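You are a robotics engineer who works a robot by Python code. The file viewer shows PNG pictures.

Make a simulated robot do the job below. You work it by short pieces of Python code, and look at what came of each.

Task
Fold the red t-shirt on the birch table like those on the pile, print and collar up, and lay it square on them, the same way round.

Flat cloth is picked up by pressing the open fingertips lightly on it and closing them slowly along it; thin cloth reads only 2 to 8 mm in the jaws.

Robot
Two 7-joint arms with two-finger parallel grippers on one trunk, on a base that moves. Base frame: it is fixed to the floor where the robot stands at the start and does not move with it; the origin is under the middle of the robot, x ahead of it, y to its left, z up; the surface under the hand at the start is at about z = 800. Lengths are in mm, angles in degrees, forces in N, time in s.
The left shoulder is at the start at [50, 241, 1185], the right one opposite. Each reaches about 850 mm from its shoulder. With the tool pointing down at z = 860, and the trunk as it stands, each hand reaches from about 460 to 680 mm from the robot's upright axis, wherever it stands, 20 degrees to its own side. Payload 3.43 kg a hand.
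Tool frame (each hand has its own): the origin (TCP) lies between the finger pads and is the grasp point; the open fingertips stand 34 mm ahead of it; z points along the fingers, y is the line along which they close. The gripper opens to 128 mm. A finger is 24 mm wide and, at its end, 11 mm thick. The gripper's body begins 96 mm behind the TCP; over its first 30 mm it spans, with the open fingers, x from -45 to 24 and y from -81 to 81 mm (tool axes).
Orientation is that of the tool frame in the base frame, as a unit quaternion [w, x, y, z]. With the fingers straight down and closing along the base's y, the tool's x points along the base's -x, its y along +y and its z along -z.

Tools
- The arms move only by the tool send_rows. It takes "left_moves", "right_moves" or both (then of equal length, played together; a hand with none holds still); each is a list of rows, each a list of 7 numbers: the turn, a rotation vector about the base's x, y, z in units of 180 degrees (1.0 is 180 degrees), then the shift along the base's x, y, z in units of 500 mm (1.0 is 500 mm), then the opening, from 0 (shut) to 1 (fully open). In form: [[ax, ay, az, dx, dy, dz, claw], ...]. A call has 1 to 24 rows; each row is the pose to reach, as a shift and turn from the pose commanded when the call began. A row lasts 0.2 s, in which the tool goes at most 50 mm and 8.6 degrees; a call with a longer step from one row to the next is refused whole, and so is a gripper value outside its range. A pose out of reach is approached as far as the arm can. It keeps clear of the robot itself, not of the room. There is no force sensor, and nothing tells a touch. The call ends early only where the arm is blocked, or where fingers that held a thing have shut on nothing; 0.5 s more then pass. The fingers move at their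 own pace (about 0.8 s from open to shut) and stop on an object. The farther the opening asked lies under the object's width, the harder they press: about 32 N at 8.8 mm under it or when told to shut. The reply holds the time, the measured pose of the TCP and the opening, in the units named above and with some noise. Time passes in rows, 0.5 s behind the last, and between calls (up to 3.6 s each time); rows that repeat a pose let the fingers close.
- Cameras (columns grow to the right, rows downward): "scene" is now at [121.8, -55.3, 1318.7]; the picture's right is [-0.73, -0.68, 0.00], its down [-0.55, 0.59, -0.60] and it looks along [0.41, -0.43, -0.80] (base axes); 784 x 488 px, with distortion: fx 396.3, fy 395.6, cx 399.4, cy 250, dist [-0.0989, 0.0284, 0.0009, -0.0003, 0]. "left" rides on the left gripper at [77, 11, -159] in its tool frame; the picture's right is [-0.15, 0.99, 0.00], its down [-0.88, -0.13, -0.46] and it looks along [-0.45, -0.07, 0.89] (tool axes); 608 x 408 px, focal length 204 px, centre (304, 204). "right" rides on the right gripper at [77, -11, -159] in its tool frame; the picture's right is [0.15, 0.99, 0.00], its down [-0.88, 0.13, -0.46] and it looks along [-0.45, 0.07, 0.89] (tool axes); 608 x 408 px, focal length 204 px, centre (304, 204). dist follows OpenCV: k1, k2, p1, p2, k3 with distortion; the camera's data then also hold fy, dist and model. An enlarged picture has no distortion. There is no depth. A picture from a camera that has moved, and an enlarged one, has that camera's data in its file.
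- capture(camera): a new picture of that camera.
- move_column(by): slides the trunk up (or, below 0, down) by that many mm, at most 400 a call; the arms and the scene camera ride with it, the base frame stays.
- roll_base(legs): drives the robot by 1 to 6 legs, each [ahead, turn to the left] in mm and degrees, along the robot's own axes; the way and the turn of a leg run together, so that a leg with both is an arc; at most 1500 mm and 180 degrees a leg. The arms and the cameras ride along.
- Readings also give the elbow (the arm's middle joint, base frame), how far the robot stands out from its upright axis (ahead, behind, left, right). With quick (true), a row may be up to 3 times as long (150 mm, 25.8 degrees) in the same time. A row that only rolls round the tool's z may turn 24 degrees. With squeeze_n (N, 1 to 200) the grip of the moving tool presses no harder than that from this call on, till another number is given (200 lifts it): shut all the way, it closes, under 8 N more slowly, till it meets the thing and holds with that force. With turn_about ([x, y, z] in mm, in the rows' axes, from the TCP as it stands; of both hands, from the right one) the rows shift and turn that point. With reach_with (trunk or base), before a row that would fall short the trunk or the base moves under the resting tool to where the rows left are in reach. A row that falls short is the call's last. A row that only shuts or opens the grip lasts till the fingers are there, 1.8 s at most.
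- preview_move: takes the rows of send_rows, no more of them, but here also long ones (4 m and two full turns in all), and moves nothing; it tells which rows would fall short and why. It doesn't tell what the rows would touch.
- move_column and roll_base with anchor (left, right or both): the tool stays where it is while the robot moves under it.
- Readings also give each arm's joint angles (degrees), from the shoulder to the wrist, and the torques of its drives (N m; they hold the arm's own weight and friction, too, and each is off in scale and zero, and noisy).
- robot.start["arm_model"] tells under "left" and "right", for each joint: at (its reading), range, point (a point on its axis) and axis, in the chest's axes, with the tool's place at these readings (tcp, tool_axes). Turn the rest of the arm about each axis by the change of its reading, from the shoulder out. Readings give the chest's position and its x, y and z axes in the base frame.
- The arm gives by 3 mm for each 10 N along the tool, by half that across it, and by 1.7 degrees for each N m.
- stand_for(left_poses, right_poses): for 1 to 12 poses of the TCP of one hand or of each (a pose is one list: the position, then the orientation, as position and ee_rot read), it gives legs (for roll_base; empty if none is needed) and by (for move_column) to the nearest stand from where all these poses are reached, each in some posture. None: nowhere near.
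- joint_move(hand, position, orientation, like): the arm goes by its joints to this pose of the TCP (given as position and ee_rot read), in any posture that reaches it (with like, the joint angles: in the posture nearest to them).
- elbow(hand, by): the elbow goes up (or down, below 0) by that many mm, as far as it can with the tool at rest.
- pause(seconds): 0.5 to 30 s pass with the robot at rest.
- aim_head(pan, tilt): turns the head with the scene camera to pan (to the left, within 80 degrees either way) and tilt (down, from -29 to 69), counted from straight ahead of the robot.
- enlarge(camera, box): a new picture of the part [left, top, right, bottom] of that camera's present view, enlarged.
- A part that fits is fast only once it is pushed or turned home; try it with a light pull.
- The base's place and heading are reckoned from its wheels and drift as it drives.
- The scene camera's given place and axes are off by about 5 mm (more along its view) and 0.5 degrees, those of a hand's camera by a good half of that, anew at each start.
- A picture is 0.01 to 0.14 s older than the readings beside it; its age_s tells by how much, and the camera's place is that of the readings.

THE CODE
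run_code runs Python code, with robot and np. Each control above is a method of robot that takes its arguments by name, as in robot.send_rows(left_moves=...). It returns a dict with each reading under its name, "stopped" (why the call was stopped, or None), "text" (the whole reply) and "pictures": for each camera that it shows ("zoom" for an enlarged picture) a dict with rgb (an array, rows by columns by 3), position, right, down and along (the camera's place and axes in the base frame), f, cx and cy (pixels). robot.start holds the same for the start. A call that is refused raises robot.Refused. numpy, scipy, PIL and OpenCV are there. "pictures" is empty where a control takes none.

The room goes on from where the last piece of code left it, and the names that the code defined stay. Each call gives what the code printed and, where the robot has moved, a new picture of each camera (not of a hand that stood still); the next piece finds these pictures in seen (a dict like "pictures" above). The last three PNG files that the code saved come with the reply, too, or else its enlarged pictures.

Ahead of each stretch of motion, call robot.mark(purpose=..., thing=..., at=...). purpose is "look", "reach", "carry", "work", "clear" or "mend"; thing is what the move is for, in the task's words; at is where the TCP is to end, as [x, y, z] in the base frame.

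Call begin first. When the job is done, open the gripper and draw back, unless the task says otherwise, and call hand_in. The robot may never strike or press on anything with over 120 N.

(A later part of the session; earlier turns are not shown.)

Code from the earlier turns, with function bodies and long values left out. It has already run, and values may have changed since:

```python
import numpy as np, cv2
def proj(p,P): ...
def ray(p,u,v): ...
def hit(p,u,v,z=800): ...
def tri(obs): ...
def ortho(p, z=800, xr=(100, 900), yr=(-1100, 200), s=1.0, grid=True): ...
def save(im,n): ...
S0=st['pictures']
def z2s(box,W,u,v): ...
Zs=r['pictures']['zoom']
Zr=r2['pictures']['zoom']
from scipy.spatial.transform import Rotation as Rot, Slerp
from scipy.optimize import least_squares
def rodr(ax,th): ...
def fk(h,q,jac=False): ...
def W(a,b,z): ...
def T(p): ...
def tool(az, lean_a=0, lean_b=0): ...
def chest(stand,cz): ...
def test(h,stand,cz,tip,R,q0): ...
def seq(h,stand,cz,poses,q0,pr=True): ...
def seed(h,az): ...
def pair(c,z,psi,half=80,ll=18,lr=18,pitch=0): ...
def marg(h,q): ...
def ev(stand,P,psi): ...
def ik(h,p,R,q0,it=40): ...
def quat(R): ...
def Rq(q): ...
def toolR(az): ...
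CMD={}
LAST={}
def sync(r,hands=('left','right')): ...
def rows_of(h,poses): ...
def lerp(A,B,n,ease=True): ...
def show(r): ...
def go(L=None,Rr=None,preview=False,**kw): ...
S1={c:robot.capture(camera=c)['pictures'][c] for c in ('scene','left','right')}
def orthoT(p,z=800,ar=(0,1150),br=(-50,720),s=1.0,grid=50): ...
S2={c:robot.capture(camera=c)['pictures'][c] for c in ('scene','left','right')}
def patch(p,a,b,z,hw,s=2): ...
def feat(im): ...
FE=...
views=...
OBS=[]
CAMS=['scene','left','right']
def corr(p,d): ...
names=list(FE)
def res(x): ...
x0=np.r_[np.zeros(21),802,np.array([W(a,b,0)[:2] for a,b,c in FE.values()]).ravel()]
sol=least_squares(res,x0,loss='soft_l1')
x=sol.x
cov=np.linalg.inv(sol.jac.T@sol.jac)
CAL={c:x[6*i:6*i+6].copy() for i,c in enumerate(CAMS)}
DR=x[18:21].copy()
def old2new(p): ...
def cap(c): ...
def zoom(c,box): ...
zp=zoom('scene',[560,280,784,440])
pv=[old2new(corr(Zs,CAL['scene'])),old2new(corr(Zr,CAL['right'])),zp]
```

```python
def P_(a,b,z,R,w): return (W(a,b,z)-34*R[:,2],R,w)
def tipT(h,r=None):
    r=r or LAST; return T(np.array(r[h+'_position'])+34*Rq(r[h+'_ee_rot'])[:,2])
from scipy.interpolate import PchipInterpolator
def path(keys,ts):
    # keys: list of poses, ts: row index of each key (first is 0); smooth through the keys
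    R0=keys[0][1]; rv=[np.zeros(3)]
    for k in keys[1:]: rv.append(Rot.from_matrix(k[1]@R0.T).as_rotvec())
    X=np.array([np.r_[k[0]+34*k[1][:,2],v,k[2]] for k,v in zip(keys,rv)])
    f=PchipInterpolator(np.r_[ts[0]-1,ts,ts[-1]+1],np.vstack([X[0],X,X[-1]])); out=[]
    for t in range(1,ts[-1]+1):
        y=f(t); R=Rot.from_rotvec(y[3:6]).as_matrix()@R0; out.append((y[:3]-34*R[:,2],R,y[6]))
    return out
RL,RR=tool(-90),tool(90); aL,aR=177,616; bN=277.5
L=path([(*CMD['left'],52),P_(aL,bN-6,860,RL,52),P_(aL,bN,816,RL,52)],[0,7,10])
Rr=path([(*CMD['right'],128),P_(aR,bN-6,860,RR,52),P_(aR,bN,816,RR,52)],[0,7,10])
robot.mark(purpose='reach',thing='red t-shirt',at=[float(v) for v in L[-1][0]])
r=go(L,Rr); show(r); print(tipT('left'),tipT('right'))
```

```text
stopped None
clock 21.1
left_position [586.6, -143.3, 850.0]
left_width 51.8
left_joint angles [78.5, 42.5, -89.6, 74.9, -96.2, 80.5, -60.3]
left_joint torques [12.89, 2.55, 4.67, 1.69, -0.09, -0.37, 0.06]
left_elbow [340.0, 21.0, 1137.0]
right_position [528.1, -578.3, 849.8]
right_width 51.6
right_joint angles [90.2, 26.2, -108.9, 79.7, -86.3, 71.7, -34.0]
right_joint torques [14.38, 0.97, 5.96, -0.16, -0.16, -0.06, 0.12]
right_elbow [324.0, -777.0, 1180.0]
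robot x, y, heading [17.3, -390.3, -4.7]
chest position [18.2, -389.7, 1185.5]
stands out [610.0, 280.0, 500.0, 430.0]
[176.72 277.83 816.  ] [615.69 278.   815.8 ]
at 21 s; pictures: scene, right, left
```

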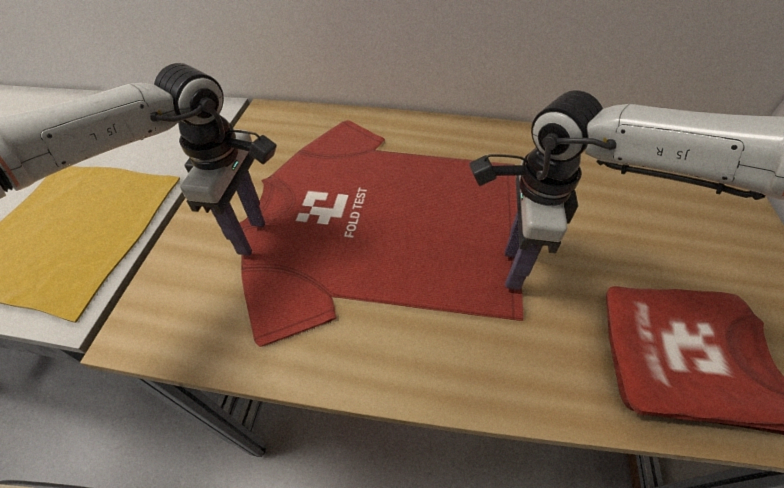

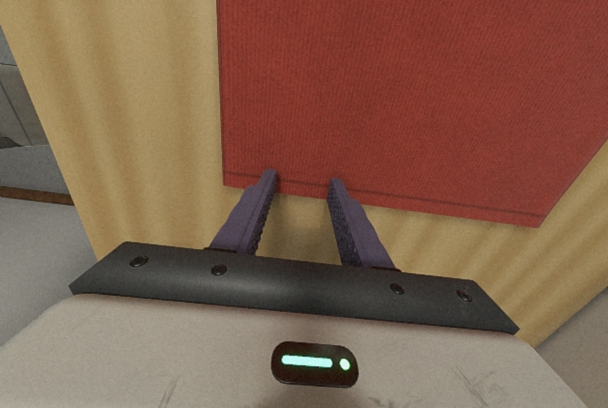

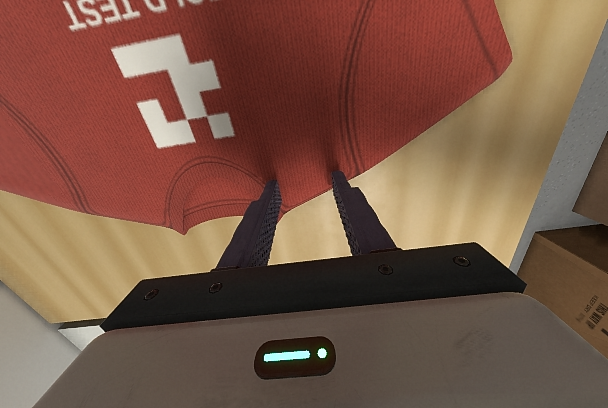

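```python
S3={c:robot.capture(camera=c)['pictures'][c] for c in ('scene','left','right')}
n0=len(views); views+= [('left',1,S3['left']),('right',1,S3['right'])]
def addobs(vis):
  for n,(a,b,c) in FE.items():
    tp=feat(patch(S2[c],a,b,802,14))
    for vi in vis:
        cam,g,p=views[vi]; a0,b0=a,b
        big=patch(p,a0,b0,802,30)
        if (big.sum(-1)==0).mean()>0.15: continue
        m=cv2.matchTemplate(feat(big),tp,cv2.TM_CCOEFF_NORMED); _,mx,_,(u,v)=cv2.minMaxLoc(m)
        if mx<0.95 or not(0<u<m.shape[1]-1 and 0<v<m.shape[0]-1): continue
        du=(m[v,u-1]-m[v,u+1])/(2*(m[v,u-1]-2*m[v,u]+m[v,u+1])); dv=(m[v-1,u]-m[v+1,u])/(2*(m[v-1,u]-2*m[v,u]+m[v+1,u]))
        aa=a0-16+(u+du)/2; bb=b0+16-(v+dv)/2
        OBS.append((n,vi,proj(p,W(aa,bb,802)))); print(n,cam,round(mx,2),round(aa-a,1),round(bb-b,1))
addobs([n0,n0+1])
sol=least_squares(res,x,loss='soft_l1'); x=sol.x; cov=np.linalg.inv(sol.jac.T@sol.jac)
print(x[:18].reshape(3,6),x[18:22],np.sqrt(np.diag(cov))[21],np.abs(sol.fun).max(),sol.fun.std())
for n,p in zip(names,x[22:].reshape(-1,2)): print(n,T(np.r_[p,0])[:2],end='; ')
zl=robot.enlarge(camera='left',box=[240,140,390,240]); zr=robot.enlarge(camera='right',box=[220,140,370,240])
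```

```text
cf left 0.99 -1.0 0.7
p1 left 0.99 0.1 0.3
p2 left 0.99 0.9 0.2
p3 left 1.0 0.0 -0.4
p4 left 1.0 0.8 -0.4
hn right 1.0 2.1 -1.9
hf right 0.99 2.0 3.5
sn left 0.99 1.5 -4.4
[[  3.15  -7.62 -11.24  -0.29   0.08  -0.47]
 [ -1.51   0.81   1.93   0.11  -0.16   0.08]
 [  2.12  -0.52   3.52  -0.27   0.1   -0.08]] [-25.45   1.45  -0.09 805.37] 2.7203902541429845 2.5437955734408035 0.5889692112092102
cn [132.07 319.15]; cf [131.29 435.1 ]; p1 [233.91 417.34]; p2 [313.08 417.22]; p3 [233.75 338.04]; p4 [293.42 337.89]; an [338.3  194.31]; af [338.37 559.75]; hn [631.92 196.1 ]; hf [632.26 559.66]; sn [255.84  95.39]; sf [256.39 658.25]; F [337.74 320.33];
at 21 s; pictures: 035_zoom.png, 036_zoom.png
```

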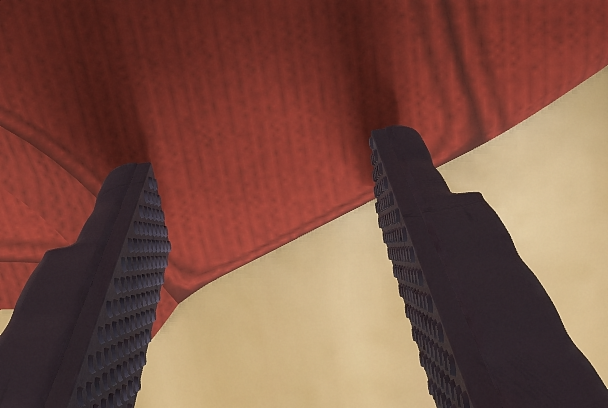

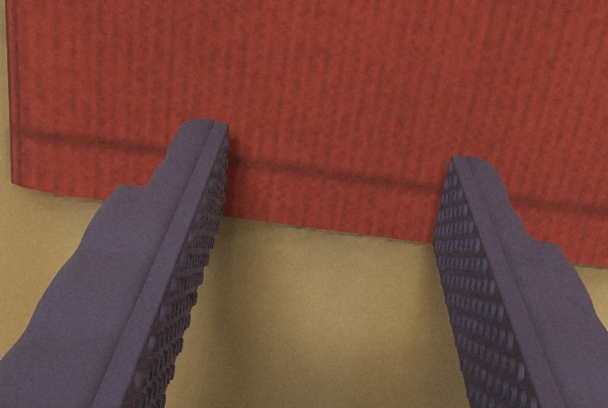

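```python
def tq(r,h): return np.array(r[h+'_joint torques'])
def Fz(h,r,r0):
    q=r[h+'_joint angles']; p,R,pts,axs=fk(h,q,True); J=np.cross(axs,p-pts)/1000
    d=tq(r,h)-tq(r0,h); return float(-(J[:,2]@d)/(J[:,2]@J[:,2]))
r_h=r
robot.mark(purpose='reach',thing='red t-shirt',at=[float(v) for v in W(aL,bN,835)])
L=lerp((*CMD['left'],52),P_(aL,bN,802,RL,52),3); Rr=lerp((*CMD['right'],52),P_(aR,bN,802,RR,52),3)
r=go(L,Rr)
for h in('left','right'): print(h,tipT(h),tq(r,h),Fz(h,r,r_h))
```

```text
left [176.55 277.95 802.8 ] [12.61  2.43  4.16  1.81  0.11 -0.3   0.04] 0.8576776904916446
right [616.04 277.64 803.  ] [13.39  0.37  5.97  0.26  0.05 -0.02  0.08] 1.5288166987420964
at 22 s; pictures: scene, right, left
```

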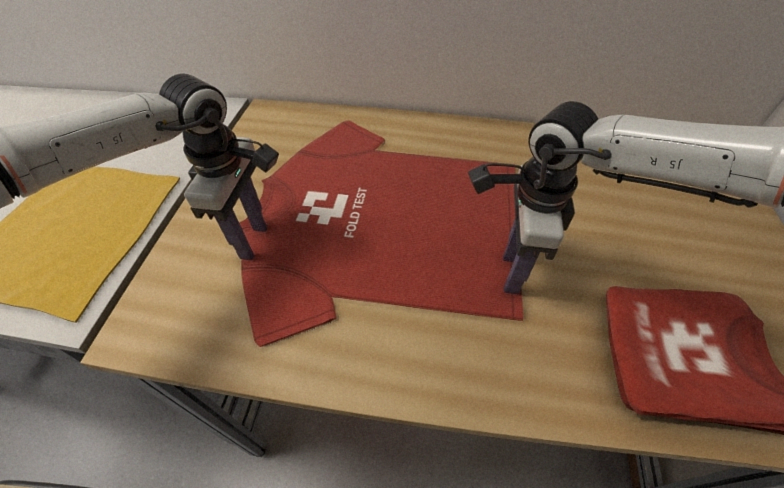

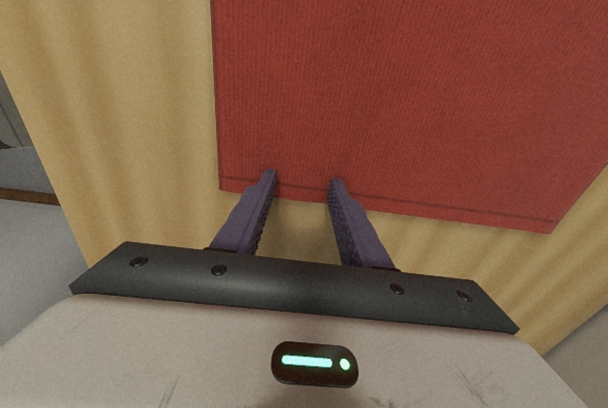

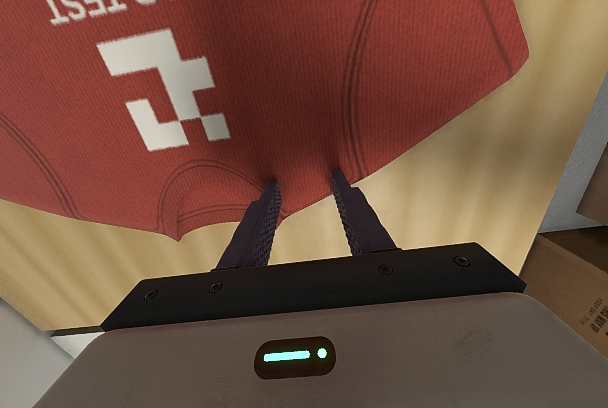

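```python
r=go([P_(aL,bN,800,RL,52)],[P_(aR,bN,800,RR,52)])
for h in('left','right'): print(h,tipT(h),tq(r,h),Fz(h,r,r_h))
zl=robot.enlarge(camera='left',box=[240,140,390,240]); zr=robot.enlarge(camera='right',box=[220,140,370,240])
```

```text
left [176.61 277.55 802.5 ] [10.96  2.36  3.46  1.89  0.24 -0.13  0.05] 3.908840572865461
right [616.16 277.56 802.5 ] [12.55 -0.79  4.64 -0.28  0.01 -0.06  0.1 ] 4.0250261458428405
at 23 s; pictures: scene, 040_zoom.png, 041_zoom.png
```

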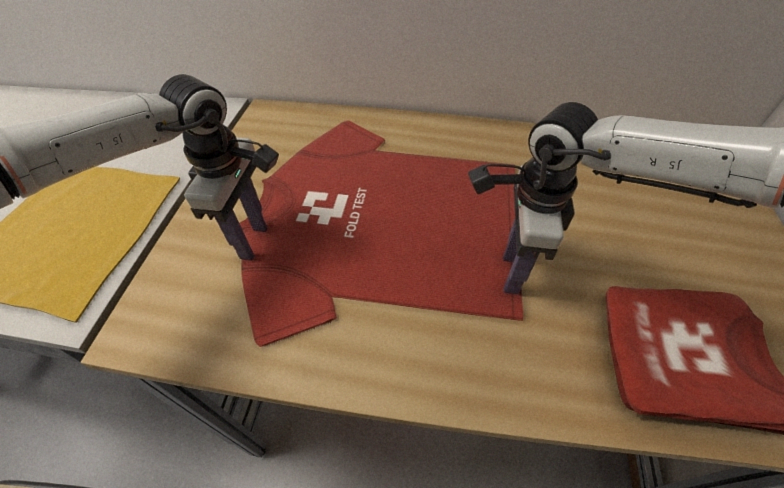

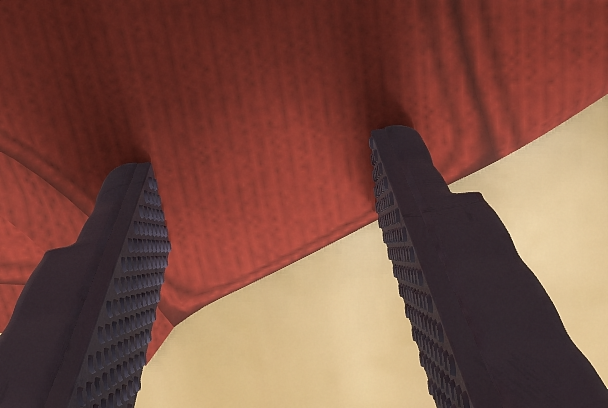

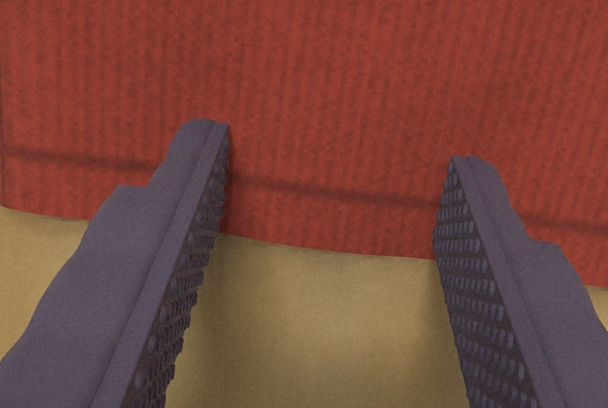

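```python
robot.mark(purpose='work',thing='red t-shirt',at=[float(v) for v in W(aL,bN,835)])
ws=[45,38,31,24,16,8,0]
r=go([P_(aL,bN,800,RL,w) for w in ws],[P_(aR,bN,800,RR,w) for w in ws])
print(r['stopped'],r['clock'])
for h in('left','right'): print(h,tipT(h),r[h+'_width'],Fz(h,r,r_h))
zl=robot.enlarge(camera='left',box=[200,110,410,250]); zr=robot.enlarge(camera='right',box=[200,110,410,250]); zs=robot.enlarge(camera='scene',box=[200,110,580,350])
```

```text
None 32.0
left [177.25 278.06 802.6 ] 4.3 4.199612504942604
right [615.32 277.85 802.6 ] 8.6 5.4911849105674015
at 32 s; pictures: scene, right, left, 044_zoom.png, 045_zoom.png, 046_zoom.png
```

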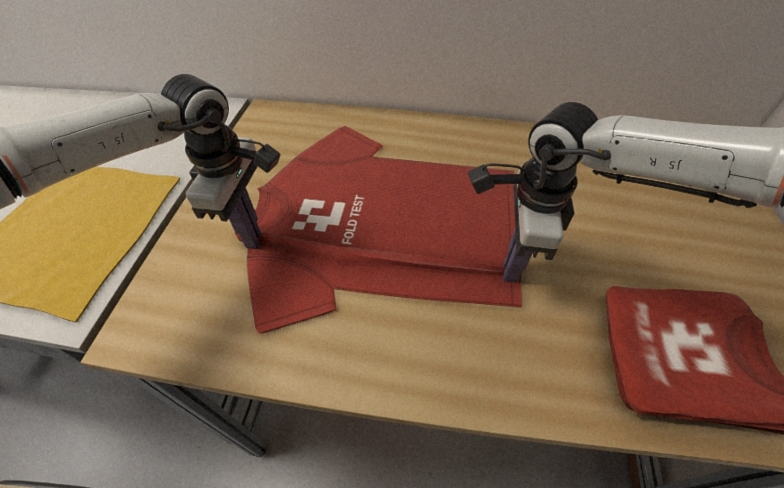

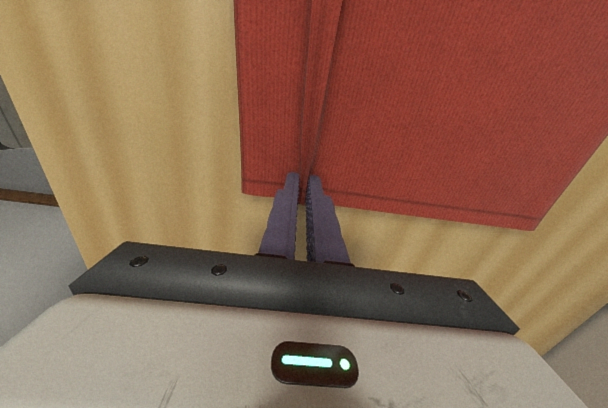

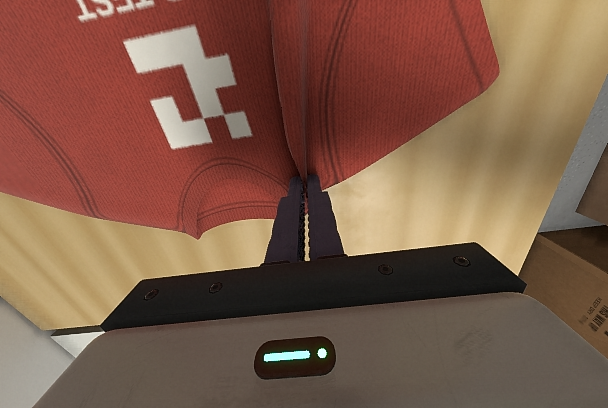

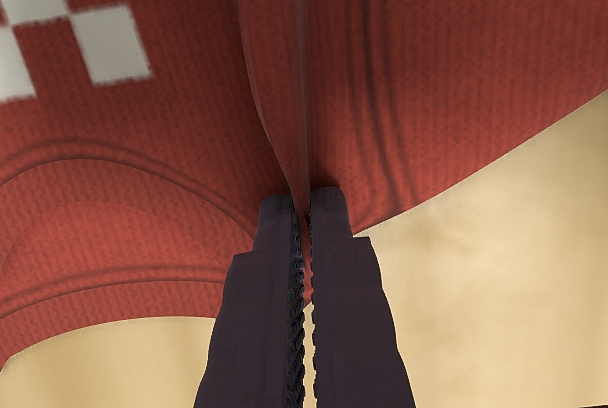

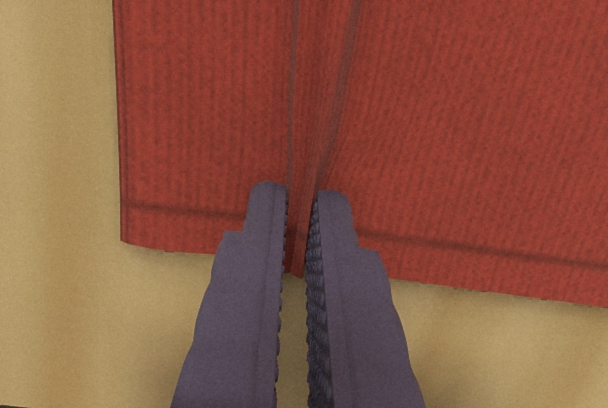

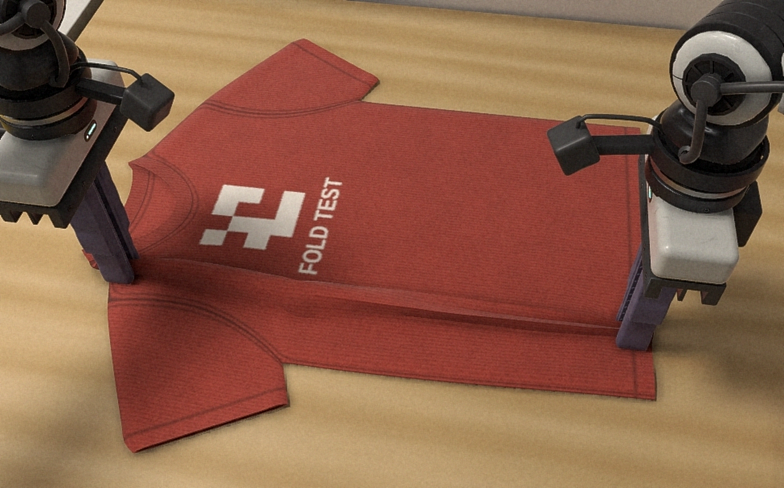

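```python
def two(keys,ts,a=(None,None)):
    # keys: (b,z,lean_b,w)
    out=[]
    for h,aa,az,da in (('left',aL,-90,-1),('right',aR,90,1)):
        K=[(*CMD[h],keys[0][3] if len(keys)>len(ts) else WID[h])]+[P_(aa+da*(k[4] if len(k)>4 else 0),k[0],k[1],tool(az,0,k[2]),k[3]) for k in keys]
        out.append(path(K,[0]+list(ts)))
    return out
WID={'left':0,'right':0}
L,Rr=two([(285,850,0,0,0.5),(305,985,0,0,1.5)],[4,12])
robot.mark(purpose='work',thing='red t-shirt',at=[float(v) for v in L[-1][0]])
r=go(L,Rr)
print(r['stopped'],r['clock'])
for h in('left','right'): print(h,tipT(h),r[h+'_width'],r[h+'_joint angles'])
zs=robot.enlarge(camera='scene',box=[150,20,630,320])
```

```text
None 34.8
left [175.68 305.3  985.1 ] 4.3 [95.2, 38.2, -85.8, 67.1, -89.3, 98.5, -64.0]
right [617.16 305.25 985.  ] 8.4 [104.5, 25.0, -101.2, 73.1, -76.0, 89.2, -40.2]
at 35 s; pictures: scene, right, left, 049_zoom.png
```

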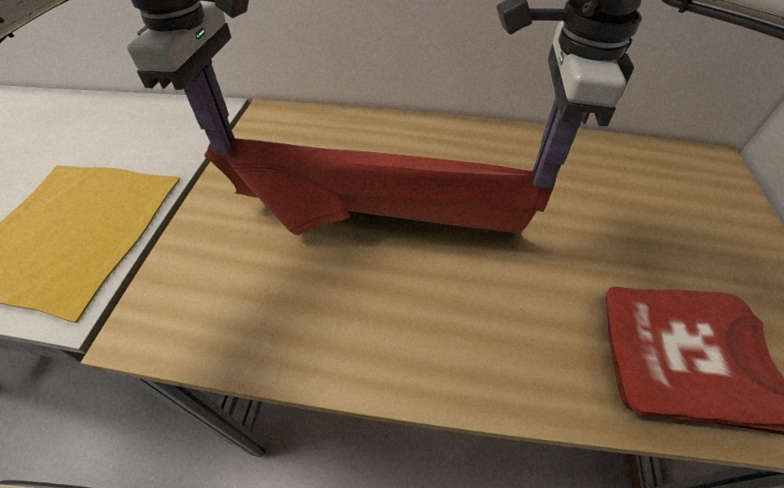

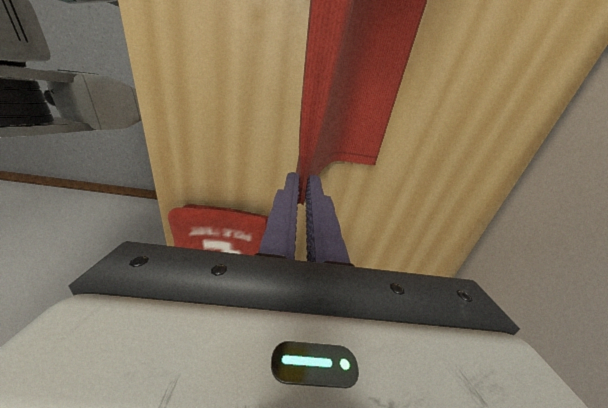

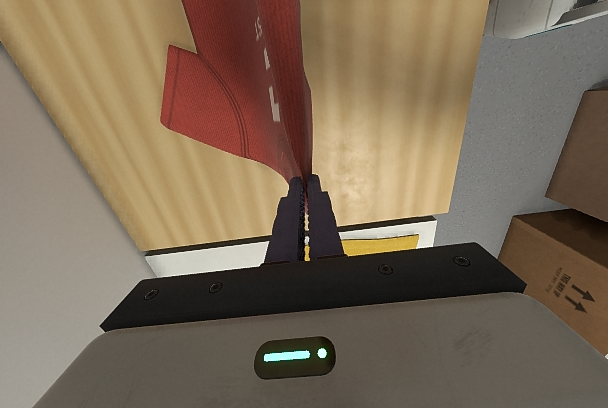

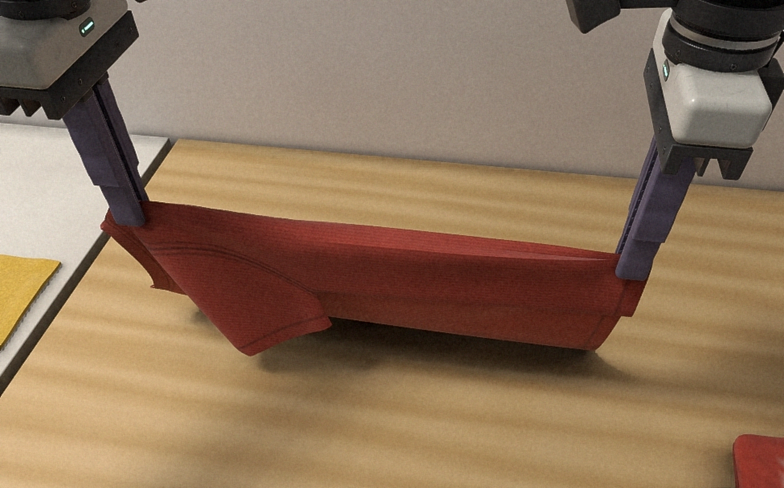

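```python
L,Rr=two([(272,948,-4,0,1.5),(195,868,-13,0,1.5),(140,826,-19,0,1.5),(104,814,-22,0,1.5)],[4,11,16,20])
pv=go(L,Rr,preview=True)
for h,P in(('left',L),('right',Rr)):
    q=np.array(LAST[h+'_joint angles']); c=np.array(LAST['chest position']); Rc=np.array(LAST['chest axes']).T
    for p,R,w in P[3::4]:
        q,e,pts=ik(h,Rc.T@(p-c),Rc.T@R,q); print(h,q.round(),round(e,1),pts[5].round())
print(LAST['chest axes'])
```

```text
every row is in reach
left [ 100.   48. -100.   85.  -85.   85.  -56.] 0.0 [522. 294.  31.]
left [ 90.  58. -94. 103. -97.  80. -47.] 0.0 [456. 298. -18.]
left [  75.   68.  -86.  118. -110.   75.  -40.] 0.0 [386. 301. -66.]
left [  56.   75.  -75.  129. -125.   70.  -34.] 0.0 [ 321.  305. -105.]
left [  35.   80.  -63.  137. -135.   66.  -30.] 0.0 [ 272.  307. -122.]
right [ 103.   32. -102.   90.  -83.   83.  -30.] 0.0 [ 499. -147.   31.]
right [  96.   37. -101.  107.  -96.   79.  -16.] 0.0 [ 432. -144.  -18.]
right [  89.   41. -103.  121. -112.   78.   -3.] 0.0 [ 363. -140.  -66.]
right [  83.   41. -106.  131. -127.   81.   10.] 0.0 [ 298. -137. -105.]
right [  80.   39. -112.  138. -137.   85.   20.] 0.0 [ 249. -134. -122.]
[[0.9967, -0.0811, -0.0002], [0.0811, 0.9967, 0.0], [0.0002, 0.0, 1.0]]
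at 35 s; pictures: scene
```

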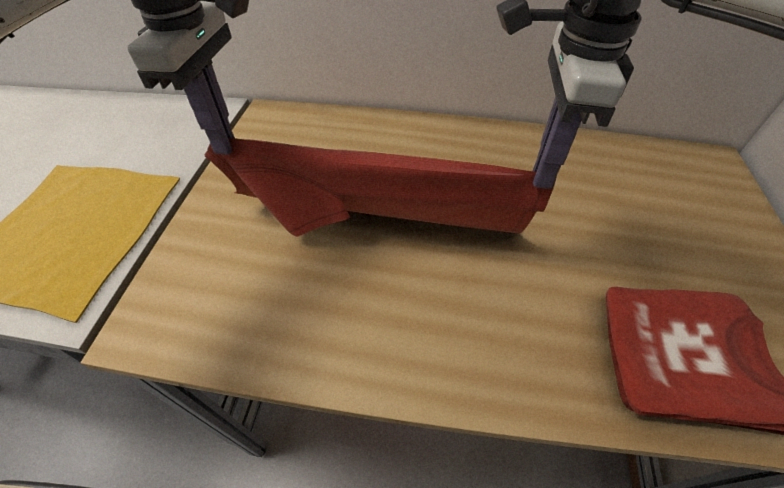

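```python
L,Rr=two([(274,948,-4,0,1.5),(200,870,-13,0,1.5),(146,827,-19,0,1.5),(110,814,-22,0,1.5)],[4,11,16,20])
robot.mark(purpose='work',thing='red t-shirt',at=[float(v) for v in L[-1][0]])
r=go(L,Rr)
print(r['stopped'],r['clock'])
for h in('left','right'): print(h,tipT(h),r[h+'_width'],r[h+'_joint angles'])
CAL={c:x[6*i:6*i+6].copy() for i,c in enumerate(CAMS)}
sc=cap('scene'); save(orthoT(sc,806,(50,750),(0,520),1.6),'a.png')
```

```text
None 39.9
left [176.03 109.79 814.17] 4.3 [67.4, 80.1, -95.5, 136.0, -133.9, 63.1, -25.9]
right [617.68 110.07 813.54] 8.2 [90.0, 35.7, -120.2, 137.0, -134.2, 78.0, 24.5]
at 40 s; pictures: scene, right, left, a.png
```

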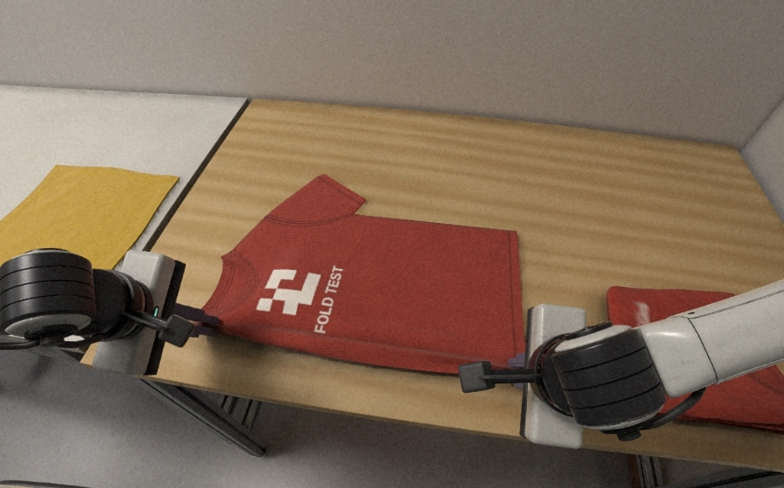

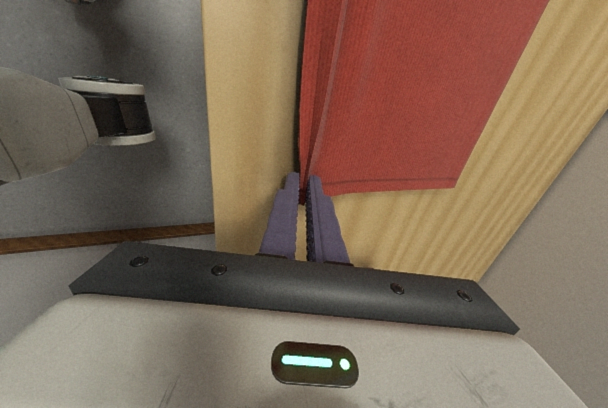

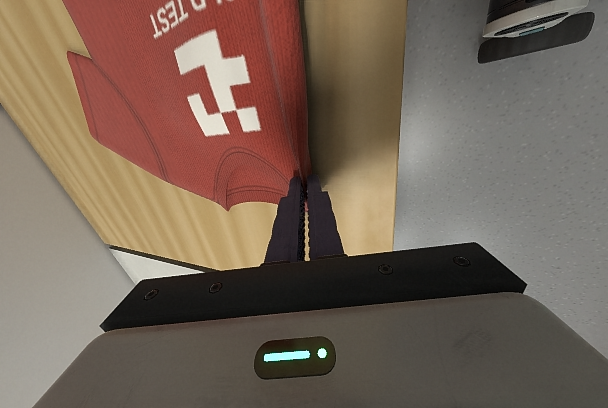

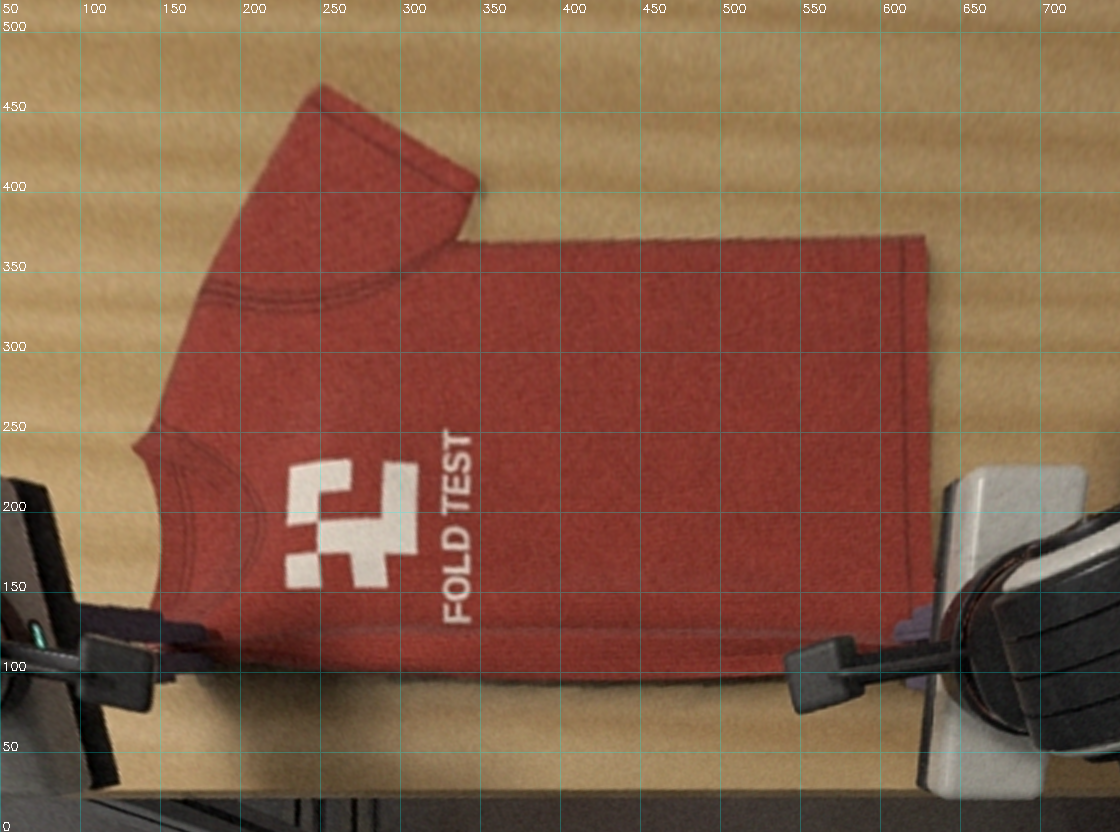

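```python
L,Rr=two([(107,815,-22,26,1),(80,822,-13,30,0),(85,862,-8,40,0),(255,872,0,52,0),(283,845,0,52,0)],[3,8,11,18,21])
robot.mark(purpose='clear',thing='red t-shirt',at=[float(v) for v in L[10][0]])
pv=go(L,Rr,preview=True)
if 'every row' in pv['text']:
    r=go(L[:11],Rr[:11]); 
    print(r['stopped'],r['clock'])
    for h in('left','right'): print(h,tipT(h),r[h+'_width'],r[h+'_joint angles'])
    sc=cap('scene'); save(orthoT(sc,806,(50,750),(0,520),1.6),'a.png')
```

```text
every row is in reach
RESYNC left clock: 40.5
left_position: [407.7, -118.6, 845.7]
left_ee_rot: [0.126, -0.646, 0.739, -0.142]
left_width: 7.2
left_joint angles: [67.4, 80.0, -95.5, 136.0, -133.9, 63.2, -25.9]
left_joint torques: [5.83, 4.65, 3.52, 3.22, -0.64, -0.51, 0.07]
left_elbow: [179.0, 142.0, 1155.0]
right_position: [349.0, -556.0, 845.6]
right_ee_rot: [0.143, 0.74, 0.645, 0.124]
right_width: 6.5
right_joint angles: [90.1, 35.7, -120.2, 137.0, -134.0, 78.0, 24.4]
right_joint torques: [9.08, -0.06, 4.48, 1.58, -0.36, 0.32, -0.02]
right_elbow: [296.0, -822.0, 1175.0]
left joints allow a turn about the tool's z of: [150.0, -200.0]
right joints allow a turn about the tool's z of: [200.0, -220.0]
trunk travel left (down, up): [-356.0, 45.0]
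robot x, y, heading: [17.3, -390.3, -4.7]
stands out: [390.0, 280.0, 600.0, 480.0]
chest position: [18.2, -389.7, 1184.7]
chest axes: [[0.9967, -0.0811, 0.0], [0.0811, 0.9967, 0.0], [0.0, 0.0, 1.0]]
head pan, tilt: [5.0, 51.9]
stopped in row 1 (right hand): the held thing left the tool; the commanded pose is now the measured one
RESYNC right clock: 40.5
left_position: [407.7, -118.6, 845.7]
left_ee_rot: [0.126, -0.646, 0.739, -0.142]
left_width: 7.2
left_joint angles: [67.4, 80.0, -95.5, 136.0, -133.9, 63.2, -25.9]
left_joint torques: [5.83, 4.65, 3.52, 3.22, -0.64, -0.51, 0.07]
left_elbow: [179.0, 142.0, 1155.0]
right_position: [349.0, -556.0, 845.6]
right_ee_rot: [0.143, 0.74, 0.645, 0.124]
right_width: 6.5
right_joint angles: [90.1, 35.7, -120.2, 137.0, -134.0, 78.0, 24.4]
right_joint torques: [9.08, -0.06, 4.48, 1.58, -0.36, 0.32, -0.02]
right_elbow: [296.0, -822.0, 1175.0]
left joints allow a turn about the tool's z of: [150.0, -200.0]
right joints allow a turn about the tool's z of: [200.0, -220.0]
trunk travel left (down, up): [-356.0, 45.0]
robot x, y, heading: [17.3, -390.3, -4.7]
stands out: [390.0, 280.0, 600.0, 480.0]
chest position: [18.2, -389.7, 1184.7]
chest axes: [[0.9967, -0.0811, 0.0], [0.0811, 0.9967, 0.0], [0.0, 0.0, 1.0]]
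head pan, tilt: [5.0, 51.9]
stopped in row 1 (right hand): the held thing left the tool; the commanded pose is now the measured one
stopped in row 1 (right hand): the held thing left the tool; the commanded pose is now the measured one 40.5
left [176.07 109.86 814.15] 7.2 [67.4, 80.0, -95.5, 136.0, -133.9, 63.2, -25.9]
right [617.55 110.26 814.04] 6.5 [90.1, 35.7, -120.2, 137.0, -134.0, 78.0, 24.4]
at 41 s; pictures: scene, a.png
```

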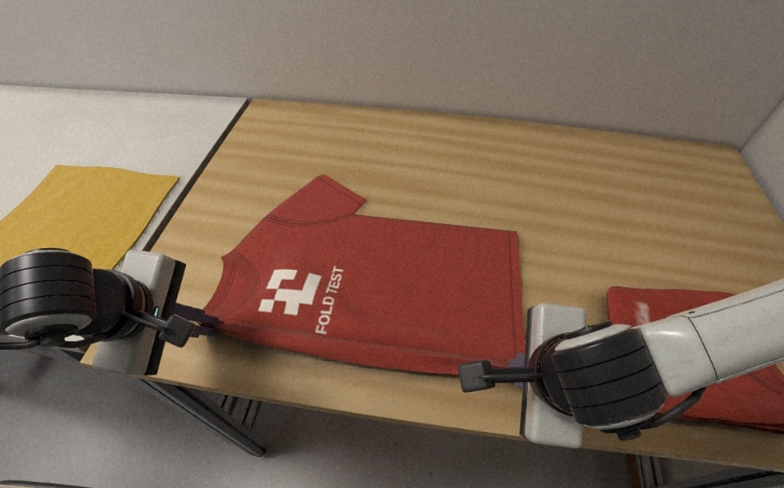

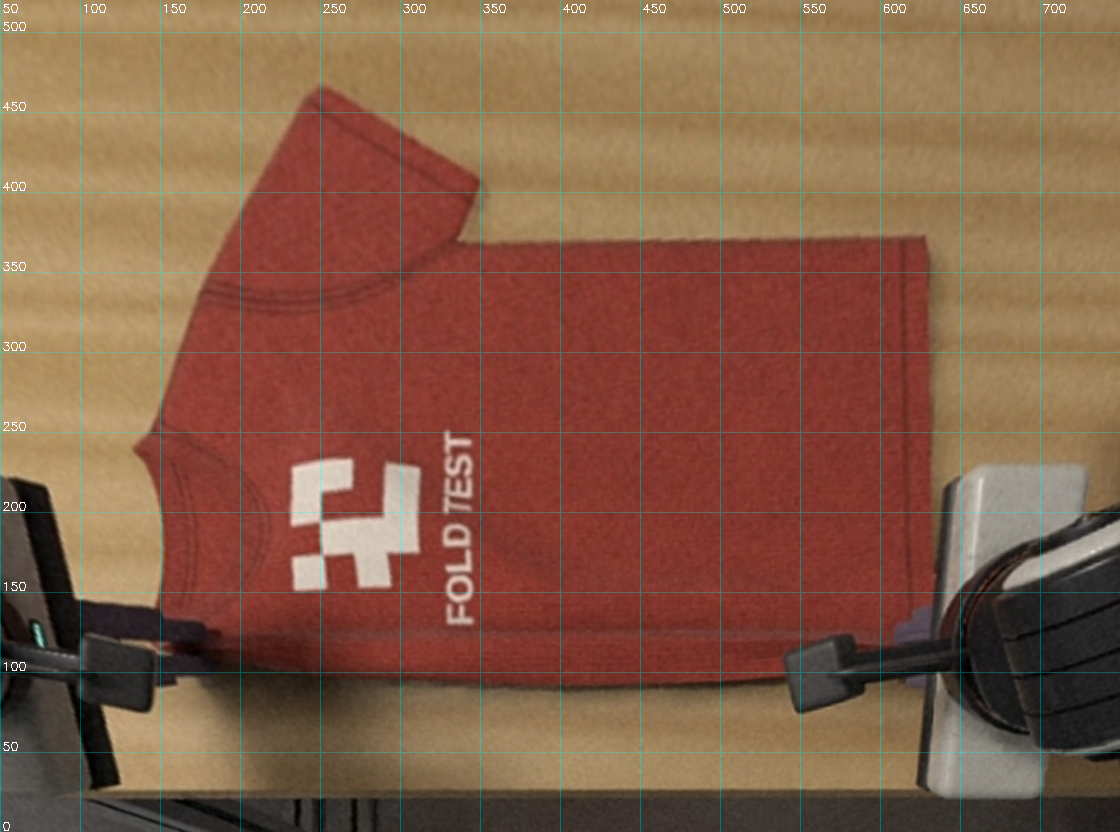

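```python
WID={'left':26,'right':26}
L,Rr=two([(108,815,-22,26,1),(80,822,-13,30,0),(85,862,-8,40,0)],[3,8,11])
r=go(L,Rr); WID={'left':40,'right':40}
print(r['stopped'],r['clock'])
for h in('left','right'): print(h,tipT(h),r[h+'_width'],r[h+'_joint angles'])
sc=cap('scene'); save(orthoT(sc,806,(50,750),(0,520),1.6),'a.png')
```

```text
None 44.5
left [177.07  84.9  862.45] 40.6 [76.1, 77.9, -87.5, 133.3, -106.3, 78.8, -36.1]
right [615.71  84.38 862.13] 40.6 [98.5, 39.5, -111.6, 135.2, -105.2, 75.1, 10.7]
at 45 s; pictures: scene, right, left, a.png
```

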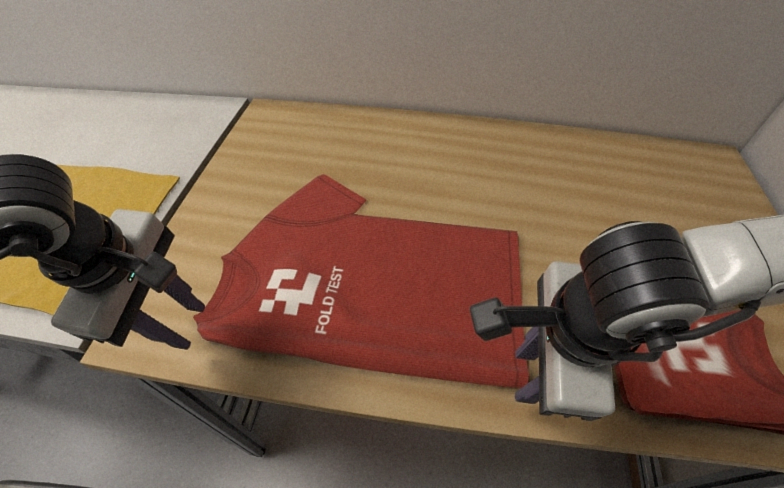

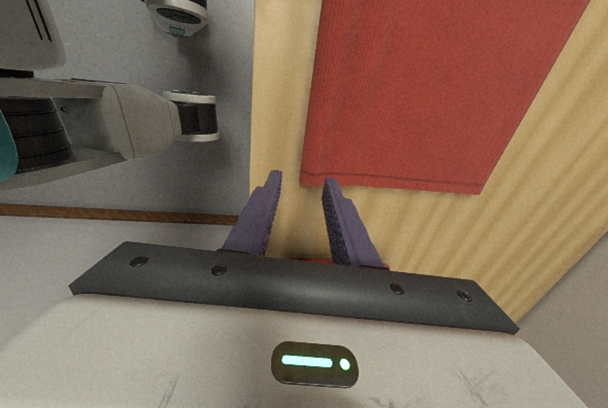

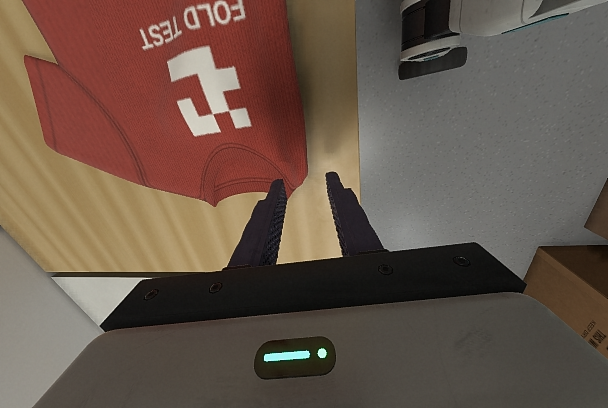

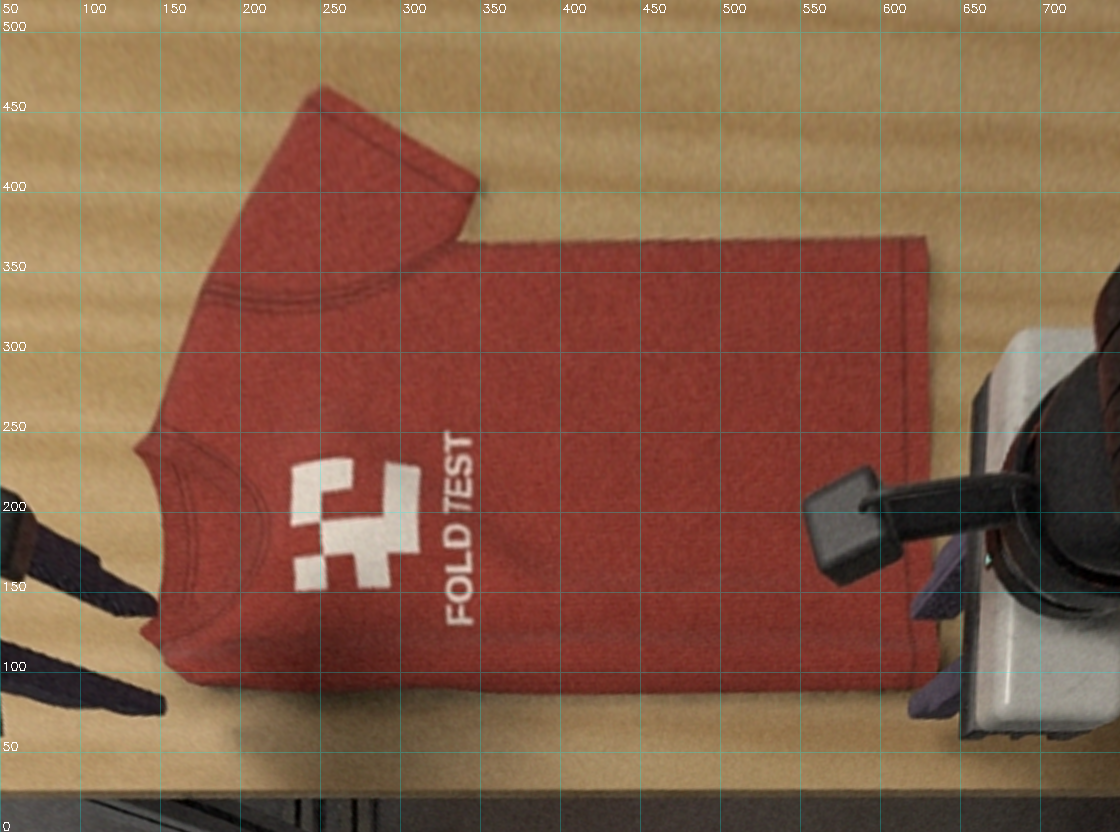

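```python
zs=zoom('scene',[170,160,430,380]); zl=zoom('left',[10,0,340,225]); 
save(np.hstack([orthoT(cap('left'),806,(100,420),(50,490),1.8),orthoT(cap('right'),806,(380,700),(50,490),1.8)]),'a.png')
save(zs['rgb'],'b.png'); save(zl['rgb'],'c.png')
```

```text
at 45 s; pictures: a.png, b.png, c.png
```

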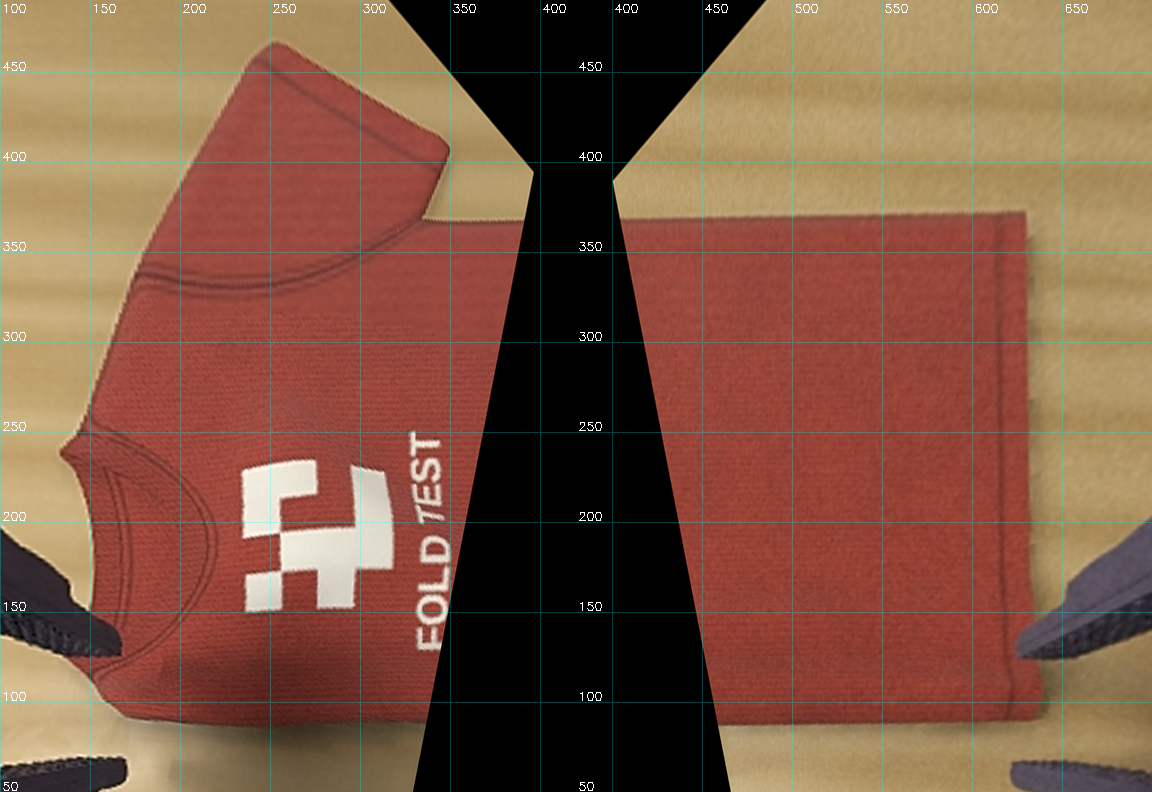

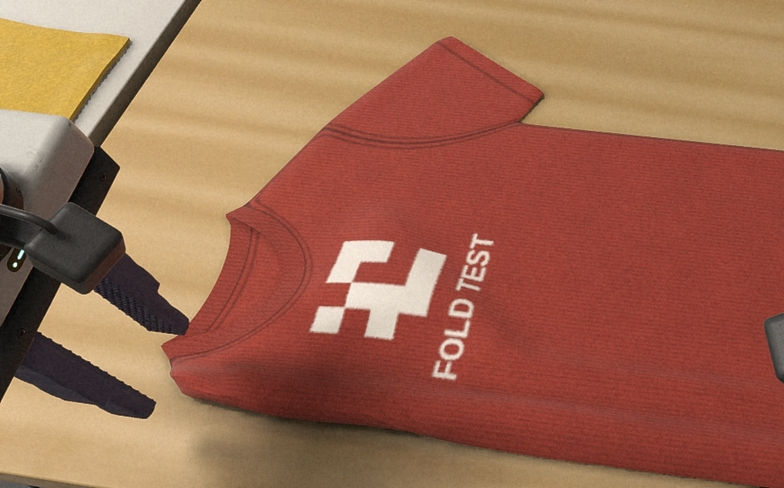

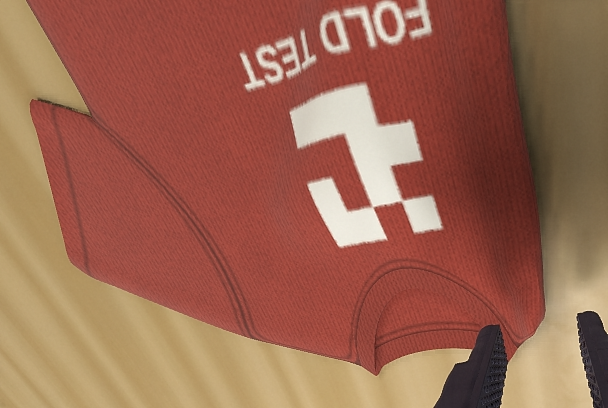

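```python
aL,aR=179,615
def two(keys,ts,db=(0,0)):
    out=[]
    for h,aa,az,da,d in (('left',aL,-90,-1,db[0]),('right',aR,90,1,db[1])):
        K=[(*CMD[h],WID[h])]+[P_(aa+da*(k[4] if len(k)>4 else 0),k[0]+d,k[1],tool(az,0,k[2]),k[3]) for k in keys]
        out.append(path(K,[0]+list(ts)))
    return out
DB=(-2.5,2.5)
L,Rr=two([(260,852,0,52),(286.5,815,0,52),(286.5,800,0,52)],[6,10,13],DB)
robot.mark(purpose='reach',thing='red t-shirt',at=[float(v) for v in L[-1][0]])
r=go(L,Rr); WID={'left':52,'right':52}
print(r['stopped'],r['clock'])
for h in('left','right'): print(h,tipT(h),r[h+'_width'],Fz(h,r,r_h))
zl=robot.enlarge(camera='left',box=[240,140,390,240]); zr=robot.enlarge(camera='right',box=[220,140,370,240])
```

```text
None 47.3
left [179.27 284.34 802.5 ] 51.6 3.995823259226377
right [614.55 289.2  802.5 ] 51.8 4.757111199239588
at 47 s; pictures: scene, right, left, 068_zoom.png, 069_zoom.png
```

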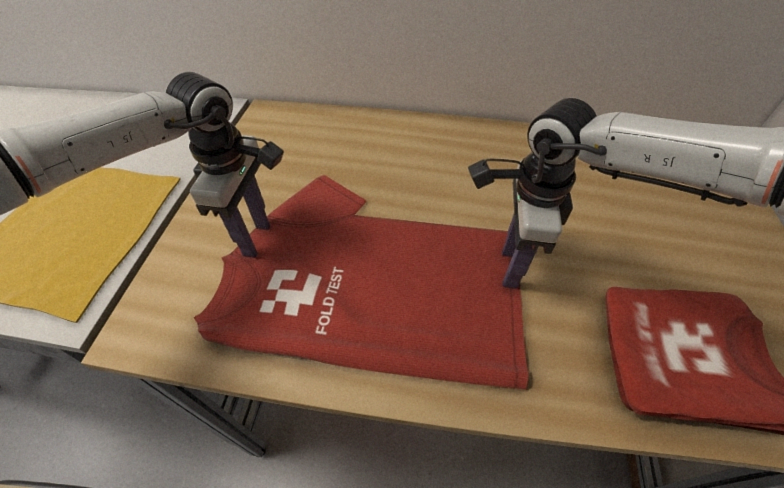

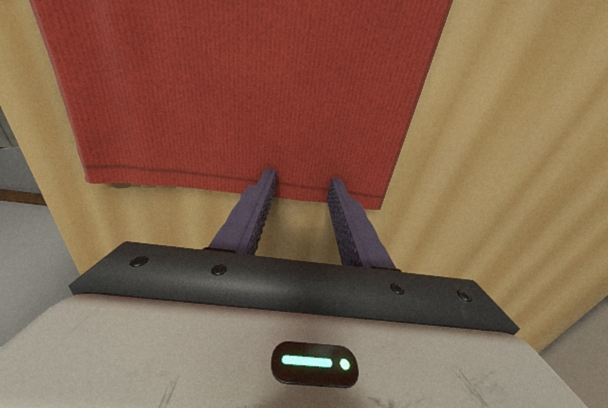

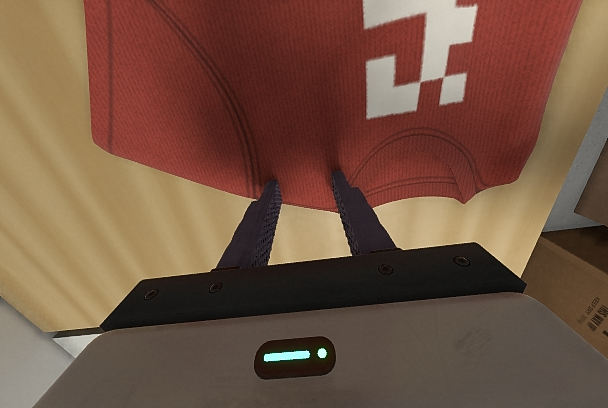

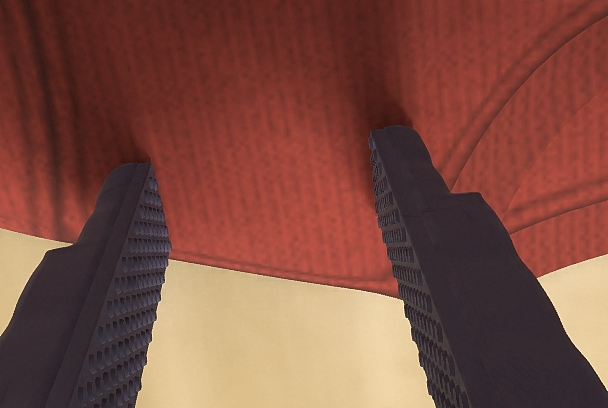

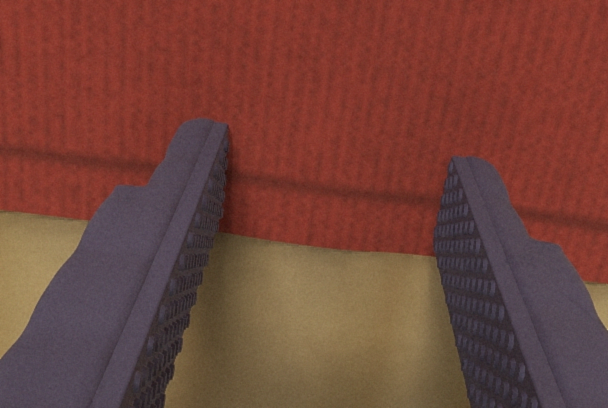

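```python
robot.mark(purpose='work',thing='red t-shirt',at=[float(v) for v in CMD['left'][0]])
ws=[44,36,28,20,12,0]
r=go([(*CMD['left'],w) for w in ws],[(*CMD['right'],w) for w in ws]); WID={'left':0,'right':0}
print(r['stopped'],r['clock'])
for h in('left','right'): print(h,tipT(h),r[h+'_width'],Fz(h,r,r_h))
sc=cap('scene'); save(orthoT(sc,806,(50,750),(0,520),1.6),'a.png')
```

```text
None 54.7
left [179.53 284.66 802.5 ] 4.1 4.031923208270328
right [614.32 289.47 802.5 ] 4.6 5.179340641487256
at 55 s; pictures: scene, right, left, a.png
```

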